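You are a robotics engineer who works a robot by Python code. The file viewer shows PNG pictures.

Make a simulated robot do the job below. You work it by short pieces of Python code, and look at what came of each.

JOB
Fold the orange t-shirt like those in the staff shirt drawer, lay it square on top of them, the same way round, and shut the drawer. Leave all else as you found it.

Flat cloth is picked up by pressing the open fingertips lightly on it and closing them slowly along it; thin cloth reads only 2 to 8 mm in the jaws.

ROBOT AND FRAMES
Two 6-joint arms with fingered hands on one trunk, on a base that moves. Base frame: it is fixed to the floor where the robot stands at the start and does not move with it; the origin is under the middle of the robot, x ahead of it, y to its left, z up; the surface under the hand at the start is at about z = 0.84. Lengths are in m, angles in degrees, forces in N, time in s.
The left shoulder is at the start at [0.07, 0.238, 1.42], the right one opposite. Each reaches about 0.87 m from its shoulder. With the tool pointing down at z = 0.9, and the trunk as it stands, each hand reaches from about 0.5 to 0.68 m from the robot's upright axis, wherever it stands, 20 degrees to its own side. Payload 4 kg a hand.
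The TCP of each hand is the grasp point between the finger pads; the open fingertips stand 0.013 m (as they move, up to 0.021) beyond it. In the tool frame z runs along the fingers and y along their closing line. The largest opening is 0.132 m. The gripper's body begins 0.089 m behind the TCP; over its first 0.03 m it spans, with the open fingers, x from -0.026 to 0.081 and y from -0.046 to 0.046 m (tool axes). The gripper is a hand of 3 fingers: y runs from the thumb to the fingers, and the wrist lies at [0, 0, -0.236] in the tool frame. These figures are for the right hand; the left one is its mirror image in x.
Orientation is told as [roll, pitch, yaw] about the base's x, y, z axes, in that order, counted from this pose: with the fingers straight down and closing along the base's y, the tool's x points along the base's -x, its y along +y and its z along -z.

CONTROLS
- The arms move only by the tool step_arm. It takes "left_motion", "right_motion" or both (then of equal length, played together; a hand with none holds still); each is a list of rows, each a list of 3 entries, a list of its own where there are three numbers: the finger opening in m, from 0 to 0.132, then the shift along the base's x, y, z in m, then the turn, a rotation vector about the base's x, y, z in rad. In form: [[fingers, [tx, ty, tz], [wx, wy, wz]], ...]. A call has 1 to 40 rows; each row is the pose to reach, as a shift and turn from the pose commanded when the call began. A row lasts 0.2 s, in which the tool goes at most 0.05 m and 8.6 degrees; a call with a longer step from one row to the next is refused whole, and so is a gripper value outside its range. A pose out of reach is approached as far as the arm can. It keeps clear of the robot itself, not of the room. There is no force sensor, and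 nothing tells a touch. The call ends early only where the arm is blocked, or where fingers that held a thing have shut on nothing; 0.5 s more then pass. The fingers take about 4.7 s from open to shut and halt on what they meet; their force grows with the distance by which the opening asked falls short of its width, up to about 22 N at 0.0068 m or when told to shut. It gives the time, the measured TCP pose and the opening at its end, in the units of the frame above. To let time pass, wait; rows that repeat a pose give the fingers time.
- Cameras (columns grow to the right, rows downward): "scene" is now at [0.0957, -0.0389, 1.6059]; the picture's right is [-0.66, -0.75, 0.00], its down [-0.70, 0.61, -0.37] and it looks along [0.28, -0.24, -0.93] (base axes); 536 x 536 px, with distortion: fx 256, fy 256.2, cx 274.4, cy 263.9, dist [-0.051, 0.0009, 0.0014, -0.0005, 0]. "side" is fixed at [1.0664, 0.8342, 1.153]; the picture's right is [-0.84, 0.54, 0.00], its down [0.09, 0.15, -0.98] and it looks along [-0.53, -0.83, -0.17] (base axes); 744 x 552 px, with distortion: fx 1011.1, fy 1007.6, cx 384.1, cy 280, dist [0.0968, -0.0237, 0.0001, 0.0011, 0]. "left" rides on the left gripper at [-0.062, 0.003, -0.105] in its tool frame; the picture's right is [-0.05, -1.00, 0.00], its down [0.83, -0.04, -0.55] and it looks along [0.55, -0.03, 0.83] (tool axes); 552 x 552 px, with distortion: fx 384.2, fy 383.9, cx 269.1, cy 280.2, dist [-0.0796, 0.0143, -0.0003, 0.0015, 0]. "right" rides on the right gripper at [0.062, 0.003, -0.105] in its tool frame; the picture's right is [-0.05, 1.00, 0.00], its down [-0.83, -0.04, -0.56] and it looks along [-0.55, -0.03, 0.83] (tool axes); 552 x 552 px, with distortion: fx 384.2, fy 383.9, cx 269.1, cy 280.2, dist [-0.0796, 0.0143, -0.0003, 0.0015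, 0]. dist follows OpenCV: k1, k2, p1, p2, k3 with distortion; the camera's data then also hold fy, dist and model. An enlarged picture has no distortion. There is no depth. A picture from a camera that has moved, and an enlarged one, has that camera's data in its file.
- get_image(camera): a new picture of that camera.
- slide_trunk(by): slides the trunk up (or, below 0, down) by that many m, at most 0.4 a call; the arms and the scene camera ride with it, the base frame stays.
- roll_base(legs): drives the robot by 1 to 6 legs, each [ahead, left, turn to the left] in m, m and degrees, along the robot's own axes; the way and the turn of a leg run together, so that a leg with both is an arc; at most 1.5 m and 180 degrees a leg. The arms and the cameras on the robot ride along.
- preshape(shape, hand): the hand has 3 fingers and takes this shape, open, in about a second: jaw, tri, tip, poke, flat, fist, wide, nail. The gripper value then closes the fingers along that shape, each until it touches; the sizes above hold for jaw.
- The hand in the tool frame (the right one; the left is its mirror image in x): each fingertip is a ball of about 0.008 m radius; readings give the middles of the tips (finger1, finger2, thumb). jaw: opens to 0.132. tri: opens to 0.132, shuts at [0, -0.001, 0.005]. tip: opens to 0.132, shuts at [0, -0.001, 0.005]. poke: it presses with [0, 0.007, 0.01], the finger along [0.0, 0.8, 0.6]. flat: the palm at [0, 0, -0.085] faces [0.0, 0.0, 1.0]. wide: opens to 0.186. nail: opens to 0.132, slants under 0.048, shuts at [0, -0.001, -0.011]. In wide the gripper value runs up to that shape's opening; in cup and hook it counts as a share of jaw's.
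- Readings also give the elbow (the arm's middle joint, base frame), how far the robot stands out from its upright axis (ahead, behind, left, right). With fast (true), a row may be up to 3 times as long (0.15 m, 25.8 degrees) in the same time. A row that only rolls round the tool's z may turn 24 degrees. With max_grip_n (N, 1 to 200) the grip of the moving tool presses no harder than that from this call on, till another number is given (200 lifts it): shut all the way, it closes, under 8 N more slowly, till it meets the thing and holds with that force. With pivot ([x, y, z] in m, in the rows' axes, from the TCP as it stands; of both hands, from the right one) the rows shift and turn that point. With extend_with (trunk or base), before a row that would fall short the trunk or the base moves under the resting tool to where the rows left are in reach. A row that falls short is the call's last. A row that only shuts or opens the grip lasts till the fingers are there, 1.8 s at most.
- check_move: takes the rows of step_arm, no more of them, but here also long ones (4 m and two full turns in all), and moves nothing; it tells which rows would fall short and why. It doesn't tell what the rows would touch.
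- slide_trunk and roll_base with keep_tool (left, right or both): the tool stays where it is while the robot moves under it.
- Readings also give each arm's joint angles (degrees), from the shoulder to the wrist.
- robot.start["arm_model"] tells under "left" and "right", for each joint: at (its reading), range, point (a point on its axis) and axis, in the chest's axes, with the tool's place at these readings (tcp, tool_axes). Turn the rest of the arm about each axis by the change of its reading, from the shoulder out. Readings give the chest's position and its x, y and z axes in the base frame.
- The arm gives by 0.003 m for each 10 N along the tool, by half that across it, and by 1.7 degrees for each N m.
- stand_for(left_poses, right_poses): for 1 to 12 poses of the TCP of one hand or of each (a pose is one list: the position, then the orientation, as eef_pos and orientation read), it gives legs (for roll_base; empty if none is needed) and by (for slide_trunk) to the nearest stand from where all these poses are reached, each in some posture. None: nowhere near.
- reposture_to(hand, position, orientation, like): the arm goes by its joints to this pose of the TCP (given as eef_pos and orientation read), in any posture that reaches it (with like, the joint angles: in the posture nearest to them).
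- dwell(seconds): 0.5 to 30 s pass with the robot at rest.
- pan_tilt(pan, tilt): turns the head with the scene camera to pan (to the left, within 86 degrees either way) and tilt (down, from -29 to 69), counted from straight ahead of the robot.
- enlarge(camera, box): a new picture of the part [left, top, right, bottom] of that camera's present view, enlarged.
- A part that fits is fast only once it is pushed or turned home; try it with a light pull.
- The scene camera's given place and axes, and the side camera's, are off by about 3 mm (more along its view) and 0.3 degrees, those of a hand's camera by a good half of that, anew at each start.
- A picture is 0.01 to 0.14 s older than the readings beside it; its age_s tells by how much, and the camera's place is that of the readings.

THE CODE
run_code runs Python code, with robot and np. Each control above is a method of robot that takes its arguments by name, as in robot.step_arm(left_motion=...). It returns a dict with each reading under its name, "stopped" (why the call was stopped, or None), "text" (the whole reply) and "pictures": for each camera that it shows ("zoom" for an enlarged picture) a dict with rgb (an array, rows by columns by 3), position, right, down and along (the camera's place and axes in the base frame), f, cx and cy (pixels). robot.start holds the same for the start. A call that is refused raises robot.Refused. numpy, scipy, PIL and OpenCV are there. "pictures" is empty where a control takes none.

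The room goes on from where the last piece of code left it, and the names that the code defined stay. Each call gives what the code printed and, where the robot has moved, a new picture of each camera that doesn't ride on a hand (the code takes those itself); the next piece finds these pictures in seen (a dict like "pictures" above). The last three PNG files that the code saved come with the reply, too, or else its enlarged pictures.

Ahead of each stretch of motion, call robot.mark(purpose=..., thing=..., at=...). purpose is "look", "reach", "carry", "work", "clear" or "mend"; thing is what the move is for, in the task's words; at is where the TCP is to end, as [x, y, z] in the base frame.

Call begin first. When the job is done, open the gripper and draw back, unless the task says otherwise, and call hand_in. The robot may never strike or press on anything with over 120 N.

Request:
begin()

```text
The code runs in /workdir/runs/start0.
time: 0.0
left_eef_pos: [0.5444, 0.2372, 0.8974]
left_orientation: [0.0, 0.1, 0.0]
left_width: 0.132
left_shape: jaw
left_fingertips: [[-0.012, 0.0743, 0.0055], [0.0124, 0.0733, 0.0047], [0.0001, -0.0752, 0.0039]]
left_joint angles: [23.5, 0.0, 0.0, 71.4, 0.1, -94.9, 90.0]
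left_elbow: [0.225, 0.238, 1.138]
right_eef_pos: [0.3525, -0.4002, 0.992]
right_orientation: [0.1, 0.1, 0.0]
right_width: 0.132
right_shape: jaw
right_fingertips: [[0.0117, 0.0745, 0.0051], [-0.0123, 0.0736, 0.0052], [0.0002, -0.0747, 0.0042]]
right_joint angles: [-15.4, 56.2, 0.0, 118.8, 53.2, -91.4, -66.3]
right_elbow: [0.051, -0.504, 1.24]
trunk travel left (down, up): [-0.865, 0.075]
robot x, y, heading: [-0.0024, -0.0013, -0.1]
stands out: [0.63, 0.24, 0.32, 0.58]
chest position: [0.0029, -0.0012, 1.4192]
chest axes: [[1.0, 0.0, -0.002], [0.0, 1.0, 0.0009], [0.002, -0.0009, 1.0]]
head pan, tilt: [-41.4, 68.2]
at 0 s; pictures: scene, side
```

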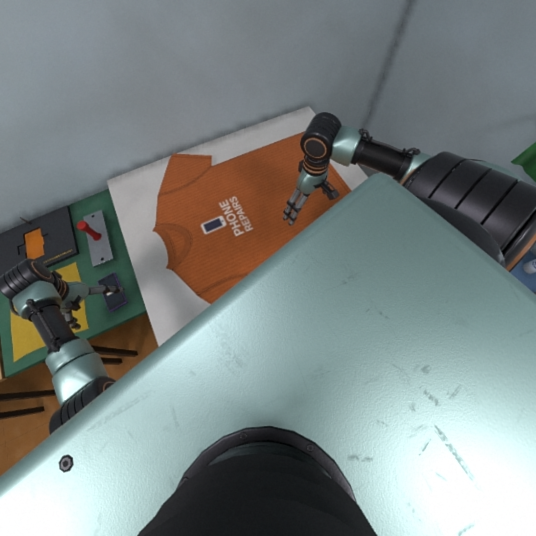

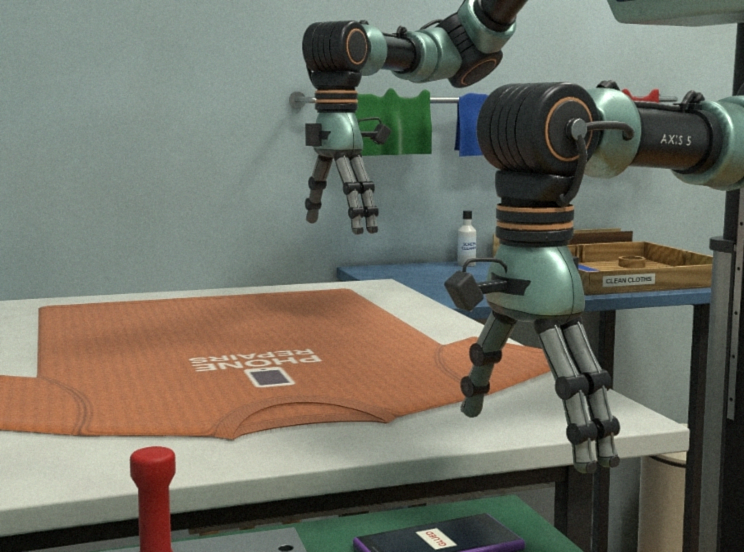

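```python
import numpy as np, cv2, json
from PIL import Image
print(robot.start.keys())
print(robot.start['text'])
print(robot.start['arm_model'])
for k,v in robot.start['pictures'].items():
    print(k,{a:b for a,b in v.items() if a!='rgb'})
def save(p,name,scale=1):
    im=Image.fromarray(p['rgb'])
    if scale!=1: im=im.resize((int(im.width*scale),int(im.height*scale)),Image.LANCZOS)
    im.save(name)
for c in ['left','right']:
    r=robot.get_image(camera=c)
    save(r['pictures'][c],c+'.png',1.5)
    print({a:b for a,b in r['pictures'][c].items() if a!='rgb'})
save(robot.start['pictures']['scene'],'scene.png',2)
```

```text
dict_keys(['stopped', 'text', 'time', 'left_eef_pos', 'left_orientation', 'left_width', 'left_shape', 'left_fingertips', 'left_joint angles', 'left_elbow', 'right_eef_pos', 'right_orientation', 'right_width', 'right_shape', 'right_fingertips', 'right_joint angles', 'right_elbow', 'trunk travel left (down, up)', 'robot x, y, heading', 'stands out', 'chest position', 'chest axes', 'head pan, tilt', 'pictures', 'arm_model'])
time: 0.0
left_eef_pos: [0.5444, 0.2372, 0.8974]
left_orientation: [0.0, 0.1, 0.0]
left_width: 0.132
left_shape: jaw
left_fingertips: [[-0.012, 0.0743, 0.0055], [0.0124, 0.0733, 0.0047], [0.0001, -0.0752, 0.0039]]
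left_joint angles: [23.5, 0.0, 0.0, 71.4, 0.1, -94.9, 90.0]
left_elbow: [0.225, 0.238, 1.138]
right_eef_pos: [0.3525, -0.4002, 0.992]
right_orientation: [0.1, 0.1, 0.0]
right_width: 0.132
right_shape: jaw
right_fingertips: [[0.0117, 0.0745, 0.0051], [-0.0123, 0.0736, 0.0052], [0.0002, -0.0747, 0.0042]]
right_joint angles: [-15.4, 56.2, 0.0, 118.8, 53.2, -91.4, -66.3]
right_elbow: [0.051, -0.504, 1.24]
trunk travel left (down, up): [-0.865, 0.075]
robot x, y, heading: [-0.0024, -0.0013, -0.1]
stands out: [0.63, 0.24, 0.32, 0.58]
chest position: [0.0029, -0.0012, 1.4192]
chest axes: [[1.0, 0.0, -0.002], [0.0, 1.0, 0.0009], [0.002, -0.0009, 1.0]]
head pan, tilt: [-41.4, 68.2]
{'left': {'at': [23.54, 0.05, 0.0, 71.41, 0.07, -94.89, 90.02], 'range': [[-66.0, 170.0], [-23.0, 147.0], [0.0, 0.0], [2.0, 144.0], [-164.0, 164.0], [-115.0, 115.0], [-172.0, 172.0]], 'point': [[0.0671, 0.1691, 0.0004], [0.0671, 0.2389, 0.0004], [0.1057, 0.2389, -0.0877], [0.2231, 0.2389, -0.2812], [0.3263, 0.239, -0.3021], [0.54, 0.239, -0.2832], [0.5402, 0.239, -0.3382]], 'axis': [[0.0, -1.0, 0.0009], [0.916, 0.0003, 0.4012], [0.0, 0.0, 0.0], [0.0003, -1.0, 0.0001], [-0.9961, -0.0003, -0.0883], [0.0002, -1.0, 0.0013], [-0.003, 0.0013, 1.0]], 'slides': [False, False, False, False, False, False, False], 'tcp': [0.5407, 0.2387, -0.5195], 'tool_axes': [[-1.0, -0.0006, -0.003], [-0.0006, 1.0, -0.0013], [0.003, -0.0013, -1.0]]}, 'right': {'at': [-15.42, 56.16, 0.0, 118.82, 53.22, -91.44, -66.34], 'range': [[-66.0, 170.0], [-23.0, 147.0], [0.0, 0.0], [2.0, 144.0], [-164.0, 164.0], [-115.0, 115.0], [-172.0, 172.0]], 'point': [[0.0671, -0.1666, 0.0007], [0.0671, -0.2364, 0.0008], [0.053, -0.3164, -0.0508], [0.0488, -0.5028, -0.179], [0.1514, -0.4842, -0.1942], [0.3478, -0.3983, -0.1883], [0.348, -0.3984, -0.2433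]], 'axis': [[0.0, -1.0, 0.0009], [-0.9645, 0.0002, 0.264], [0.0, 0.0, 0.0], [0.2193, -0.5561, 0.8016], [0.9159, 0.4004, 0.0273], [0.4005, -0.9163, 0.0017], [0.0026, -0.0007, -1.0]], 'slides': [False, False, False, False, False, False, False], 'tcp': [0.3485, -0.3985, -0.4247], 'tool_axes': [[-1.0, 0.0008, -0.0026], [0.0008, 1.0, -0.0007], [0.0026, -0.0007, -1.0]]}}
scene {'position': array([ 0.0957, -0.0389,  1.6059]), 'right': array([-6.617e-01, -7.498e-01,  7.000e-04]), 'down': array([-0.6969,  0.6147, -0.3693]), 'along': array([ 0.2765, -0.2449, -0.9293]), 'f': 256.0, 'cx': 274.4, 'cy': 263.9, 'fy': 256.2, 'dist': array([-0.051 ,  0.0009,  0.0014, -0.0005,  0.    ]), 'model': 'radial', 'age_s': 0.048}
right {'position': array([ 0.291 , -0.3972,  1.0974]), 'right': array([5.420e-02, 9.985e-01, 2.000e-04]), 'down': array([ 0.8306, -0.0452,  0.5551]), 'along': array([ 0.5543, -0.0298, -0.8318]), 'f': 384.2, 'cx': 269.1, 'cy': 280.2, 'fy': 383.9, 'dist': array([-0.0796,  0.0143, -0.0003,  0.0015,  0.    ]), 'model': 'radial', 'age_s': 0.037}
left {'position': array([0.6058, 0.2403, 1.0025]), 'right': array([ 5.100e-02, -9.987e-01, -1.000e-04]), 'down': array([-0.8307, -0.0425,  0.5552]), 'along': array([-0.5545, -0.0282, -0.8317]), 'f': 384.2, 'cx': 269.1, 'cy': 280.2, 'fy': 383.9, 'dist': array([-0.0796,  0.0143, -0.0003,  0.0015,  0.    ]), 'model': 'radial', 'age_s': 0.034}
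side {'position': array([1.0664, 0.8342, 1.153 ]), 'right': array([-0.8414,  0.5405,  0.    ]), 'down': array([ 0.0935,  0.1456, -0.9849]), 'along': array([-0.5323, -0.8287, -0.1731]), 'f': 1011.1, 'cx': 384.1, 'cy': 280.0, 'fy': 1007.6, 'dist': array([ 0.0968, -0.0237,  0.0001,  0.0011,  0.    ]), 'model': 'radial', 'age_s': 0.036}
{'position': array([0.6058, 0.2403, 1.0025]), 'right': array([ 5.100e-02, -9.987e-01, -1.000e-04]), 'down': array([-0.8307, -0.0425,  0.5552]), 'along': array([-0.5545, -0.0282, -0.8317]), 'f': 384.2, 'cx': 269.1, 'cy': 280.2, 'fy': 383.9, 'dist': array([-0.0796,  0.0143, -0.0003,  0.0015,  0.    ]), 'model': 'radial', 'age_s': 0.034}
{'position': array([ 0.291 , -0.3972,  1.0974]), 'right': array([5.420e-02, 9.985e-01, 2.000e-04]), 'down': array([ 0.8306, -0.0452,  0.5551]), 'along': array([ 0.5543, -0.0298, -0.8318]), 'f': 384.2, 'cx': 269.1, 'cy': 280.2, 'fy': 383.9, 'dist': array([-0.0796,  0.0143, -0.0003,  0.0015,  0.    ]), 'model': 'radial', 'age_s': 0.037}
at 0 s; pictures: left.png, right.png, scene.png
```

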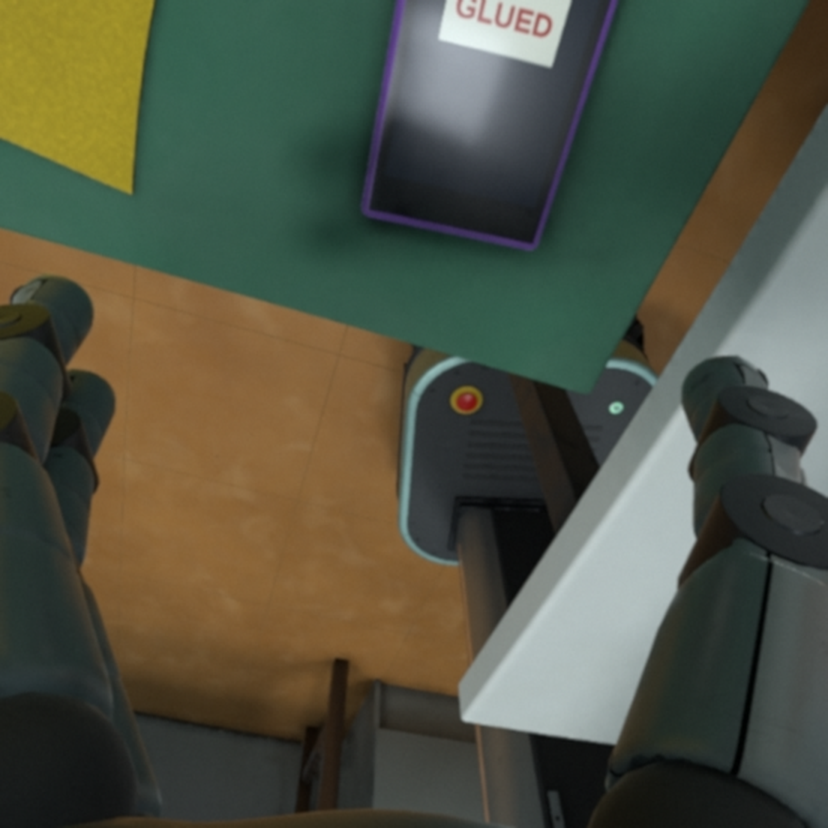

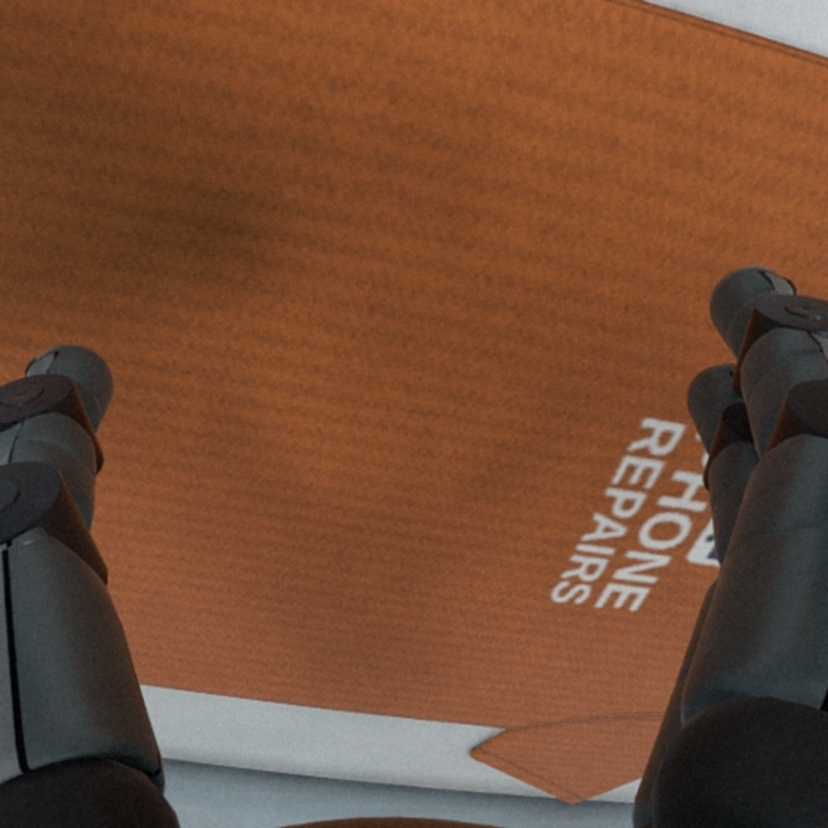

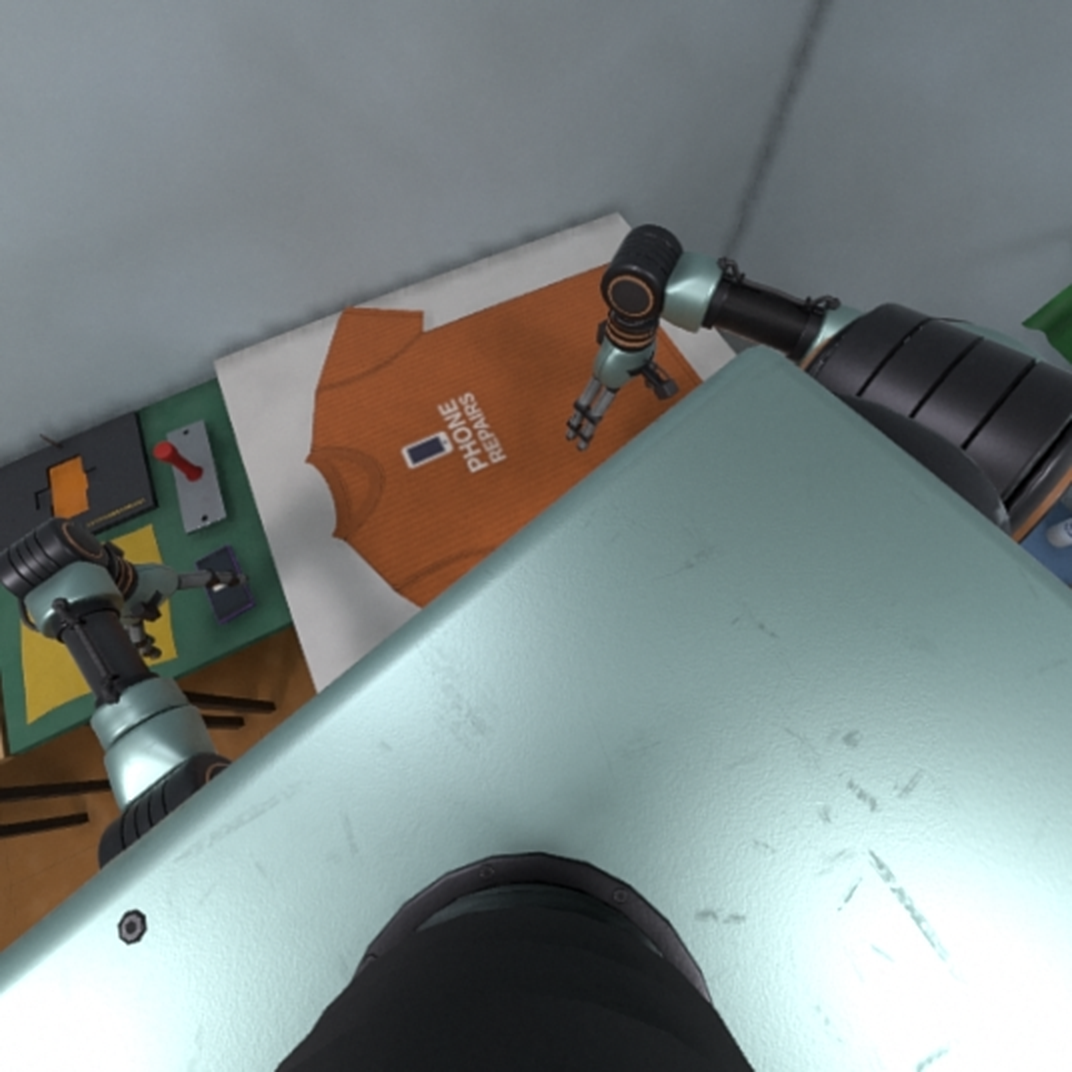

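```python
robot.mark(purpose="look",thing="staff shirt drawer",at=[0.5444,0.2372,0.8974])
PICS={}
PICS['s0']=robot.start['pictures']['scene']; PICS['side0']=robot.start['pictures']['side']
r=robot.pan_tilt(pan=-86,tilt=28)
PICS['sR']=robot.get_image(camera='scene')['pictures']['scene']; save(PICS['sR'],'a.png',2)
r=robot.pan_tilt(pan=86,tilt=28)
PICS['sL']=robot.get_image(camera='scene')['pictures']['scene']; save(PICS['sL'],'b.png',2)
print(r['text'])
```

```text
time: 4.5
left_eef_pos: [0.5447, 0.2371, 0.8976]
left_orientation: [0.1, 0.1, 0.0]
left_width: 0.132
left_shape: jaw
left_fingertips: [[-0.012, 0.0743, 0.0055], [0.0124, 0.0733, 0.0047], [0.0001, -0.0752, 0.0039]]
left_joint angles: [23.6, 0.0, 0.0, 71.3, 0.0, -94.9, 90.0]
left_elbow: [0.226, 0.238, 1.138]
right_eef_pos: [0.3531, -0.4002, 0.9918]
right_orientation: [0.1, 0.1, 0.0]
right_width: 0.132
right_shape: jaw
right_fingertips: [[0.0117, 0.0745, 0.0051], [-0.0123, 0.0736, 0.0052], [0.0002, -0.0747, 0.0042]]
right_joint angles: [-15.2, 55.9, 0.0, 118.6, 53.1, -91.7, -66.6]
right_elbow: [0.052, -0.503, 1.238]
trunk travel left (down, up): [-0.865, 0.075]
robot x, y, heading: [-0.0024, -0.0013, -0.1]
stands out: [0.63, 0.24, 0.32, 0.58]
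chest position: [0.0029, -0.0012, 1.4192]
chest axes: [[1.0, 0.0, -0.002], [0.0, 1.0, 0.0008], [0.002, -0.0008, 1.0]]
head pan, tilt: [86.0, 28.0]
at 5 s; pictures: scene, side, a.png, b.png
```

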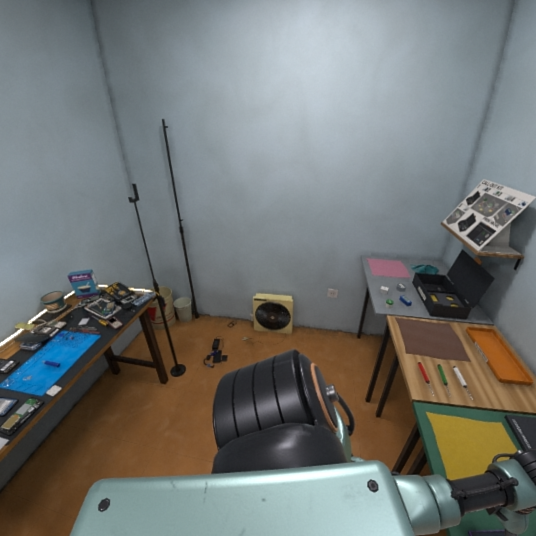

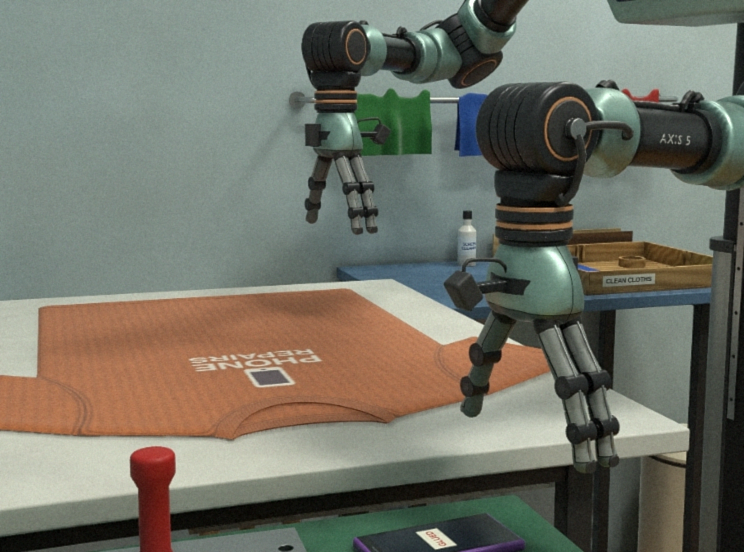

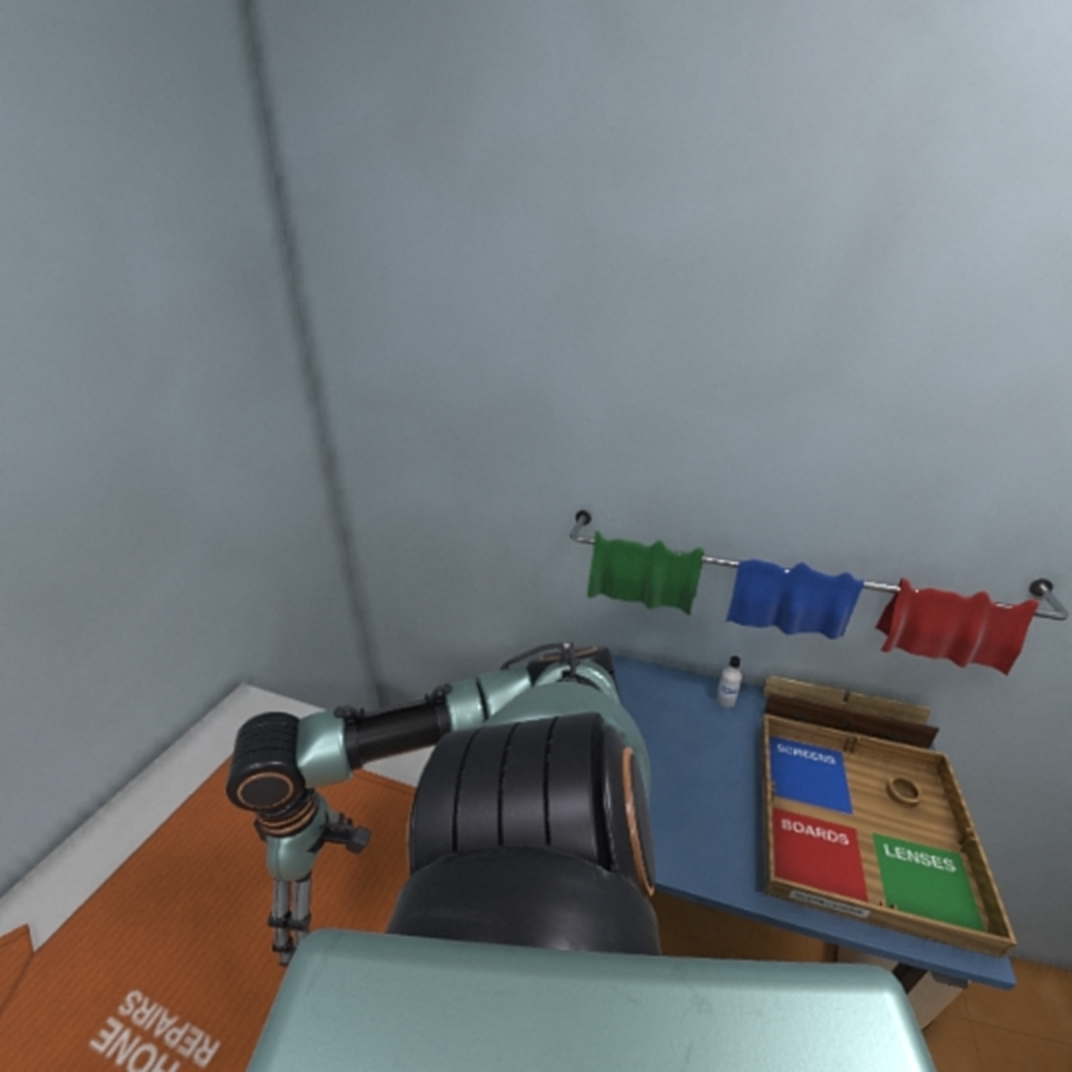

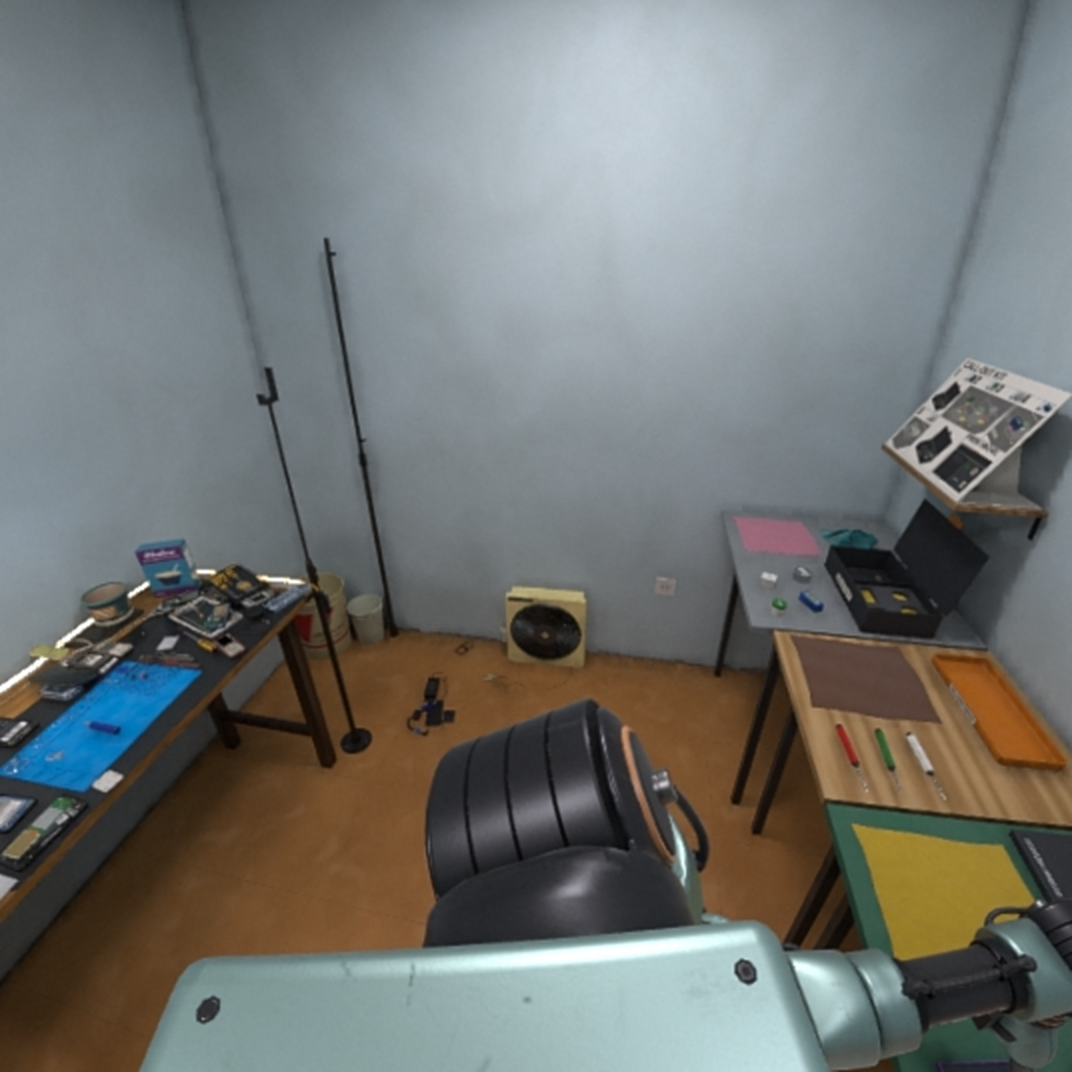

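```python
def ray(p,u,v):
    K=np.array([[p['f'],0,p['cx']],[0,p.get('fy',p['f']),p['cy']],[0,0,1.]])
    d=np.array(p.get('dist',np.zeros(5)),float)
    xy=cv2.undistortPointsIter(np.array([[[u,v]]],float),K,d,None,None,(cv2.TERM_CRITERIA_COUNT|cv2.TERM_CRITERIA_EPS,50,1e-9))[0,0]
    w=xy[0]*np.array(p['right'])+xy[1]*np.array(p['down'])+np.array(p['along'])
    return np.array(p['position']),w/np.linalg.norm(w)
def onz(p,u,v,z):
    o,w=ray(p,u,v); return o+w*(z-o[2])/w[2]
def proj(p,X):
    X=np.atleast_2d(np.array(X,float))-np.array(p['position'])
    x=X@p['right']; y=X@p['down']; z=X@p['along']
    x=x/z;y=y/z; d=p.get('dist',np.zeros(5)); r2=x*x+y*y
    k=1+d[0]*r2+d[1]*r2**2+d[4]*r2**3
    xd=x*k+2*d[2]*x*y+d[3]*(r2+2*x*x); yd=y*k+d[2]*(r2+2*y*y)+2*d[3]*x*y
    return np.stack([xd*p['f']+p['cx'],yd*p.get('fy',p['f'])+p['cy'],z],1)
def tri(*obs):
    A=np.zeros((3,3));b=np.zeros(3);R=[]
    for p,u,v in obs:
        o,w=ray(p,u,v);M=np.eye(3)-np.outer(w,w);A+=M;b+=M@o;R.append((M,o))
    X=np.linalg.solve(A,b)
    return X,[round(float(np.linalg.norm(M@(X-o))),4) for M,o in R]
np.set_printoptions(precision=4,suppress=True)
s0=PICS['s0'];sd=PICS['side0']
print('collar far',tri((s0,153.5,229.5),(sd,232,439)))
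print('collar near',tri((s0,167,268),(sd,389,422)))
print('hem far',tri((s0,305,131),(sd,39,307)))
print('table corner far right',onz(s0,309,106.5,0.88),'far left',onz(s0,107.5,180,0.88))
z=robot.enlarge(camera='left',box=[60,380,460,552])
save(z['pictures']['zoom'],'a.png')
z=robot.enlarge(camera='side',box=[444,300,744,552])
save(z['pictures']['zoom'],'b.png')
print(z['pictures']['zoom']['rgb'].shape)
```

```text
collar far (array([ 0.6934, -0.0125,  0.8406]), [0.0009, 0.0009])
collar near (array([0.5422, 0.028 , 0.8408]), [0.0005, 0.0005])
hem far (array([ 0.6845, -0.7278,  0.8424]), [0.0022, 0.0022])
table corner far right [ 0.7452 -0.8053  0.88  ] far left [0.9578 0.0066 0.88  ]
(552, 744, 3)
at 5 s; pictures: a.png, b.png
```

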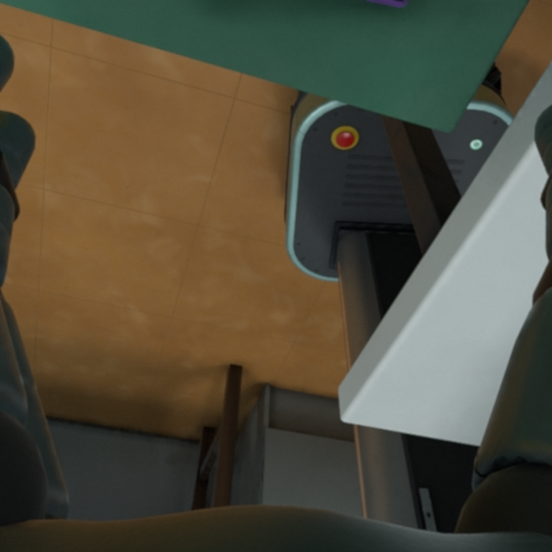

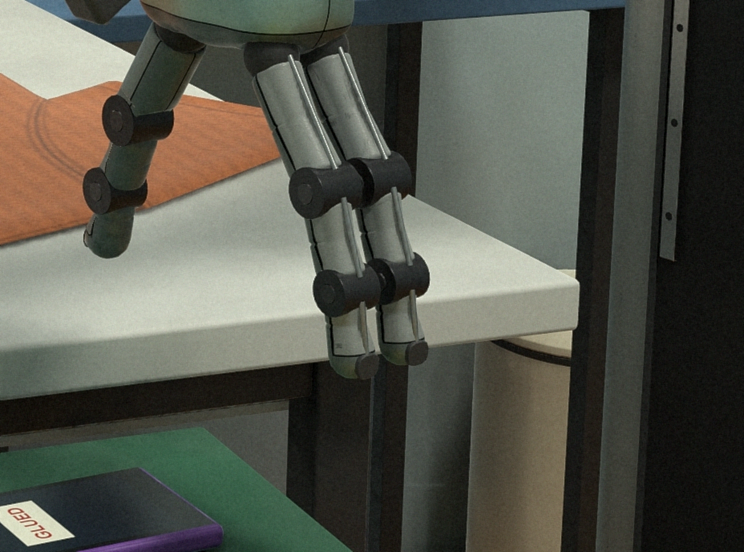

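```python
def ortho(p,z,xr,yr,res=0.002,grid=0.1,frame=None):
    # picture: up = +x, left = +y
    xs=np.arange(xr[1],xr[0],-res); ys=np.arange(yr[1],yr[0],-res)
    XX,YY=np.meshgrid(xs,ys,indexing='ij')
    P=np.stack([XX.ravel(),YY.ravel(),np.full(XX.size,z)],1)
    if frame is not None:
        x0,y0,a=frame;c,s=np.cos(np.radians(a)),np.sin(np.radians(a))
        P=np.stack([x0+c*P[:,0]-s*P[:,1],y0+s*P[:,0]+c*P[:,1],P[:,2]],1)
    uv=proj(p,P)
    X=P-p['position']; ang=(X@p['along'])/np.linalg.norm(X,axis=1)
    uv[ang<0.45,:2]=-10
    im=cv2.remap(p['rgb'],uv[:,0].reshape(XX.shape).astype('f4'),uv[:,1].reshape(XX.shape).astype('f4'),cv2.INTER_CUBIC)
    im=np.ascontiguousarray(im)
    if grid:
        ov=im.copy()
        for x in np.arange(np.ceil(xr[0]/grid)*grid,xr[1],grid):
            r=int(round((xr[1]-x)/res)); cv2.line(ov,(0,r),(im.shape[1],r),(0,255,255),1); cv2.putText(im,'%.2f'%x,(2,r-2),0,0.4,(255,255,0),1);cv2.putText(ov,'%.2f'%x,(2,r-2),0,0.4,(255,255,0),1)
        for y in np.arange(np.ceil(yr[0]/grid)*grid,yr[1],grid):
            c=int(round((yr[1]-y)/res)); cv2.line(ov,(c,0),(c,im.shape[0]),(0,255,255),1); cv2.putText(im,'%.2f'%y,(c+2,12),0,0.4,(255,255,0),1);cv2.putText(ov,'%.2f'%y,(c+2,12),0,0.4,(255,255,0),1)
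        im=cv2.addWeighted(im,0.7,ov,0.3,0)
    return im
def sv(im,name): Image.fromarray(im).save(name)
PICS['l0']=robot.get_image(camera='left')['pictures']['left']
PICS['r0']=robot.get_image(camera='right')['pictures']['right']
sv(ortho(s0,0.84,(-0.1,1.2),(-1.1,0.5),0.0015),'a.png')
sv(ortho(sd,0.84,(-0.1,1.2),(-1.1,0.5),0.0015),'b.png')
l0=PICS['l0']
print('cabinet corner floor',onz(l0,378/1.5,681/1.5,0),onz(l0,458/1.5,696/1.5,0),'leg',onz(l0,341/1.5,660/1.5,0),'wall',onz(l0,135/1.5,714/1.5,0),onz(l0,300/1.5,742/1.5,0))
sL=PICS['sL'];sR=PICS['sR']
for n,(u,v) in dict(leg=(327,766),stand=(356,740),corner=(300,630),wall=(720,672),leg2=(736,803),leg3=(757,832),leg4=(790,945),wall2=(0,980),wall3=(210,750)).items(): print(n,onz(sL,u/2,v/2,0))
print('blue',onz(sR,1014/2,982/2,0.8),onz(sR,660/2,885/2,0.8),onz(sR,612/2,655/2,0.8), 'wall',onz(sR,1020/2,960/2,0))
```

```text
cabinet corner floor [-1.0324  0.237   0.    ] [-1.1047 -0.0179  0.    ] leg [-0.9277  0.3492  0.    ] wall [-1.3052  1.0546  0.    ] [-1.4367  0.5011  0.    ]
leg [-0.6835  1.3844  0.    ]
stand [-0.6041  1.4988  0.    ]
corner [-1.0662  2.2018  0.    ]
wall [0.9532 1.7626 0.    ]
leg2 [0.7812 1.1335 0.    ]
leg3 [0.8117 1.0257 0.    ]
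leg4 [0.7719 0.6987 0.    ]
wall2 [-1.4     0.7084 -0.    ]
wall3 [-1.1665  1.4768  0.    ]
blue [-0.5712 -0.4114  0.8   ] [-0.0862 -0.5306  0.8   ] [-0.0294 -1.0559  0.8   ] wall [-1.2098 -0.7613  0.    ]
at 5 s; pictures: a.png, b.png
```

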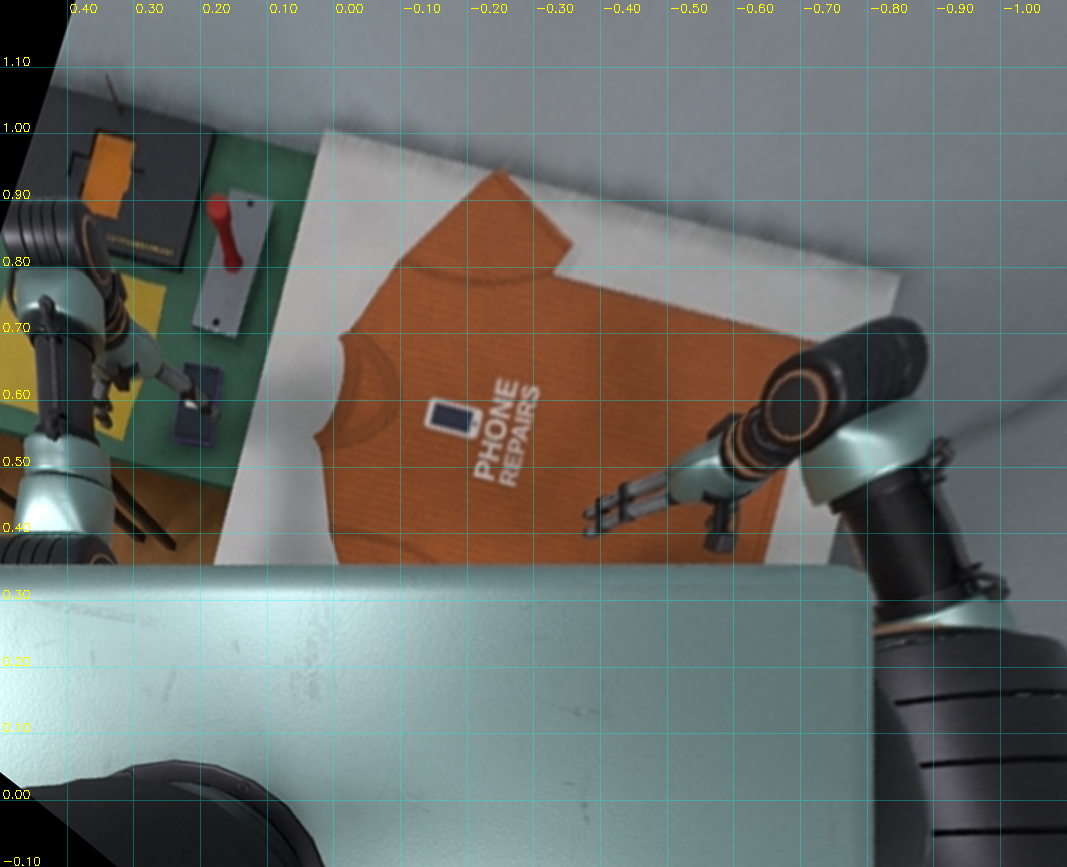

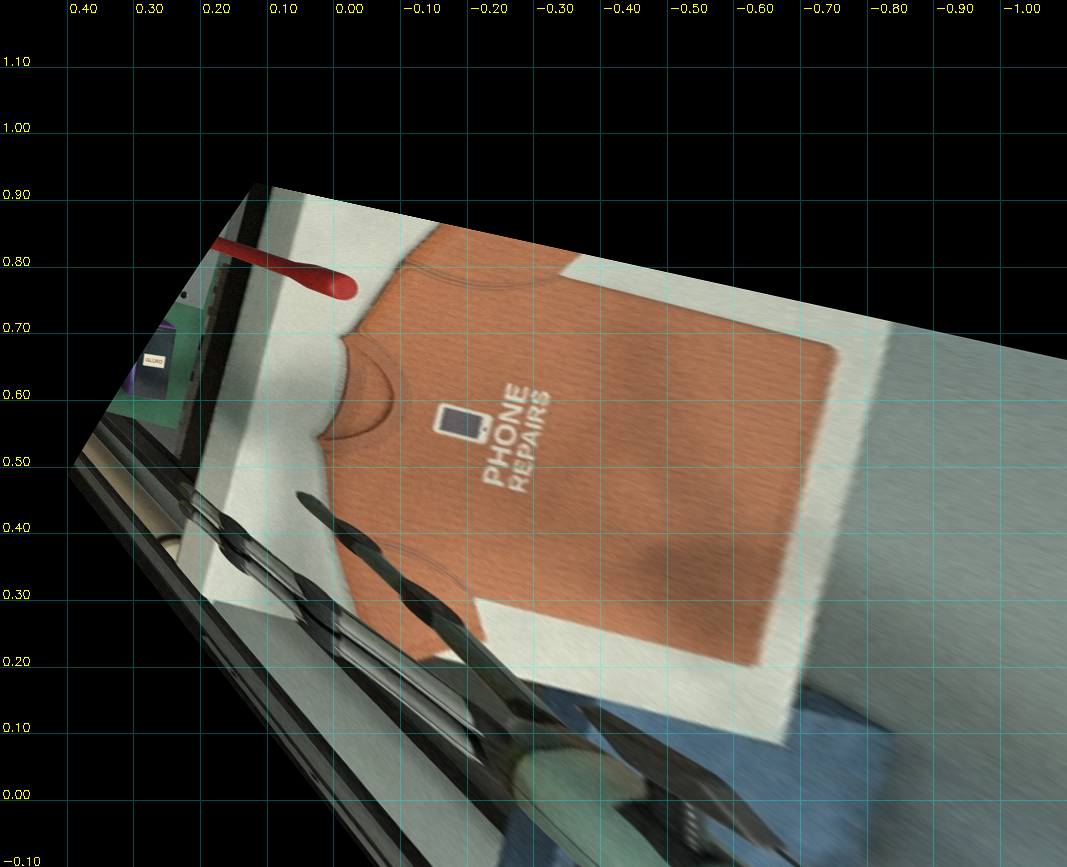

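```python
A=-14.4
def R2(a): c,s=np.cos(np.radians(a)),np.sin(np.radians(a)); return np.array([[c,-s],[s,c]])
def toroom(p): p=np.array(p,float); q=p.copy(); q[...,:2]=p[...,:2]@R2(A); return q
def tobase(p): p=np.array(p,float); q=p.copy(); q[...,:2]=p[...,:2]@R2(A).T; return q
robot.mark(purpose="look",thing="staff shirt drawer",at=[-0.74,-0.06,0.8974])
r=robot.roll_base(legs=[[-0.16,0.0,0],[0,0,165.7]])
print(r['text'])
r=robot.pan_tilt(pan=12,tilt=42)
PICS['c0']=robot.get_image(camera='scene')['pictures']['scene']; save(PICS['c0'],'a.png',2)
```

```text
time: 12.6
left_eef_pos: [-0.7442, -0.102, 0.8975]
left_orientation: [0.0, 0.1, 166.4]
left_width: 0.132
left_shape: jaw
left_fingertips: [[-0.012, 0.0743, 0.0055], [0.0124, 0.0733, 0.0047], [0.0001, -0.0752, 0.0039]]
left_joint angles: [23.6, 0.0, 0.0, 71.3, 0.0, -94.9, 90.0]
left_elbow: [-0.435, -0.178, 1.138]
right_eef_pos: [-0.407, 0.4718, 0.9921]
right_orientation: [0.1, 0.2, 166.3]
right_width: 0.132
right_shape: jaw
right_fingertips: [[0.0117, 0.0745, 0.0051], [-0.0123, 0.0736, 0.0052], [0.0002, -0.0747, 0.0042]]
right_joint angles: [-15.4, 56.1, 0.0, 118.8, 53.3, -91.6, -66.4]
right_elbow: [-0.09, 0.502, 1.239]
trunk travel left (down, up): [-0.865, 0.075]
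robot x, y, heading: [-0.1586, -0.0008, 166.0]
stands out: [0.63, 0.26, 0.32, 0.58]
chest position: [-0.1616, 0.0017, 1.4192]
chest axes: [[-0.9717, 0.2361, -0.0021], [-0.2361, -0.9717, 0.0006], [-0.0019, 0.0011, 1.0]]
head pan, tilt: [86.0, 28.0]
at 14 s; pictures: scene, side, a.png
```

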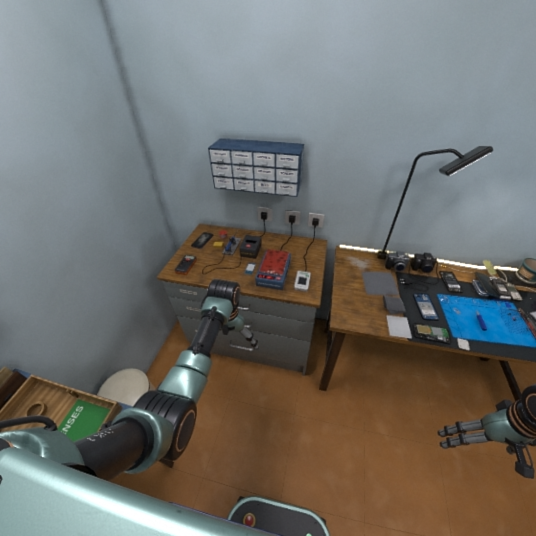

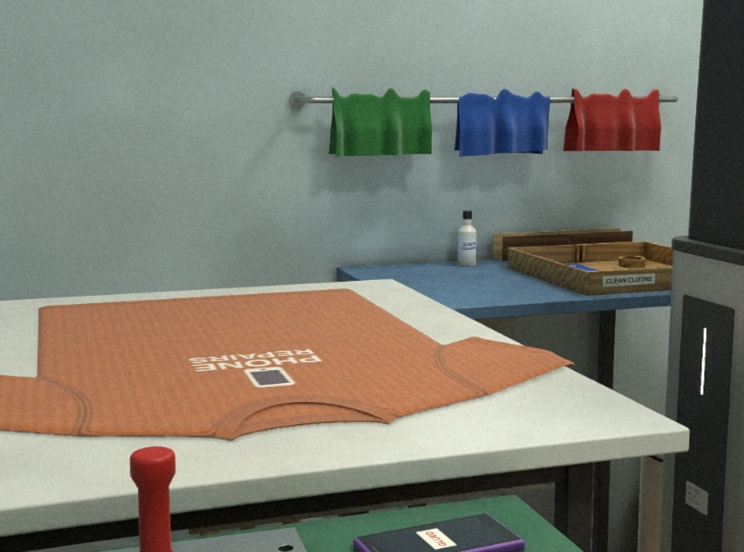

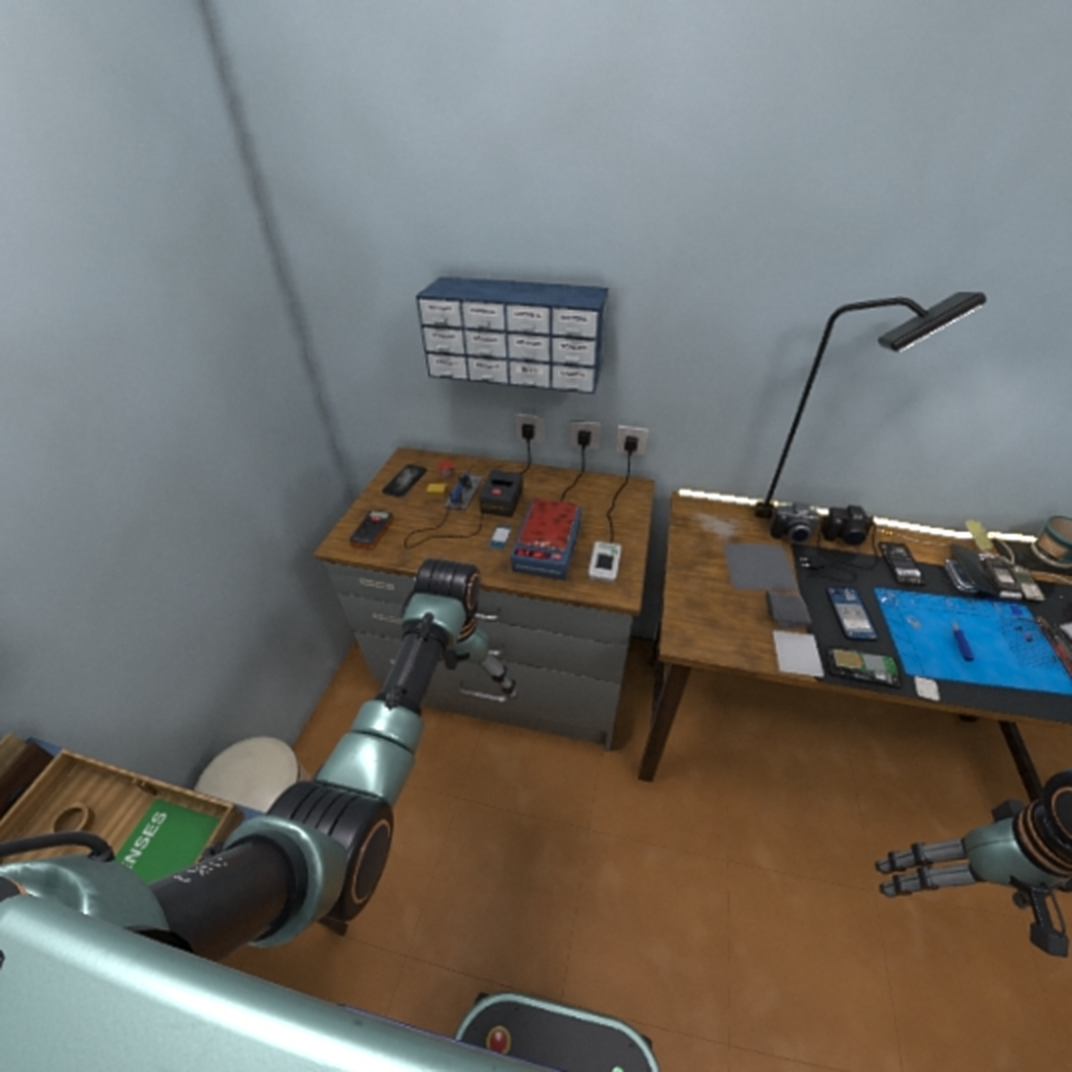

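```python
z=robot.enlarge(camera='scene',box=[155,265,245,355]); PICS['cz1']=z['pictures']['zoom']; save(PICS['cz1'],'a.png',1.6)
z=robot.enlarge(camera='scene',box=[150,215,335,400]); PICS['cz2']=z['pictures']['zoom']; save(PICS['cz2'],'b.png',1.8)
PICS['l1']=robot.get_image(camera='left')['pictures']['left']
PICS['side1']=seen['side']
PICS['r1']=robot.get_image(camera='right')['pictures']['right']; save(PICS['r1'],'c.png',1.5)
```

```text
at 14 s; pictures: a.png, b.png, c.png
```

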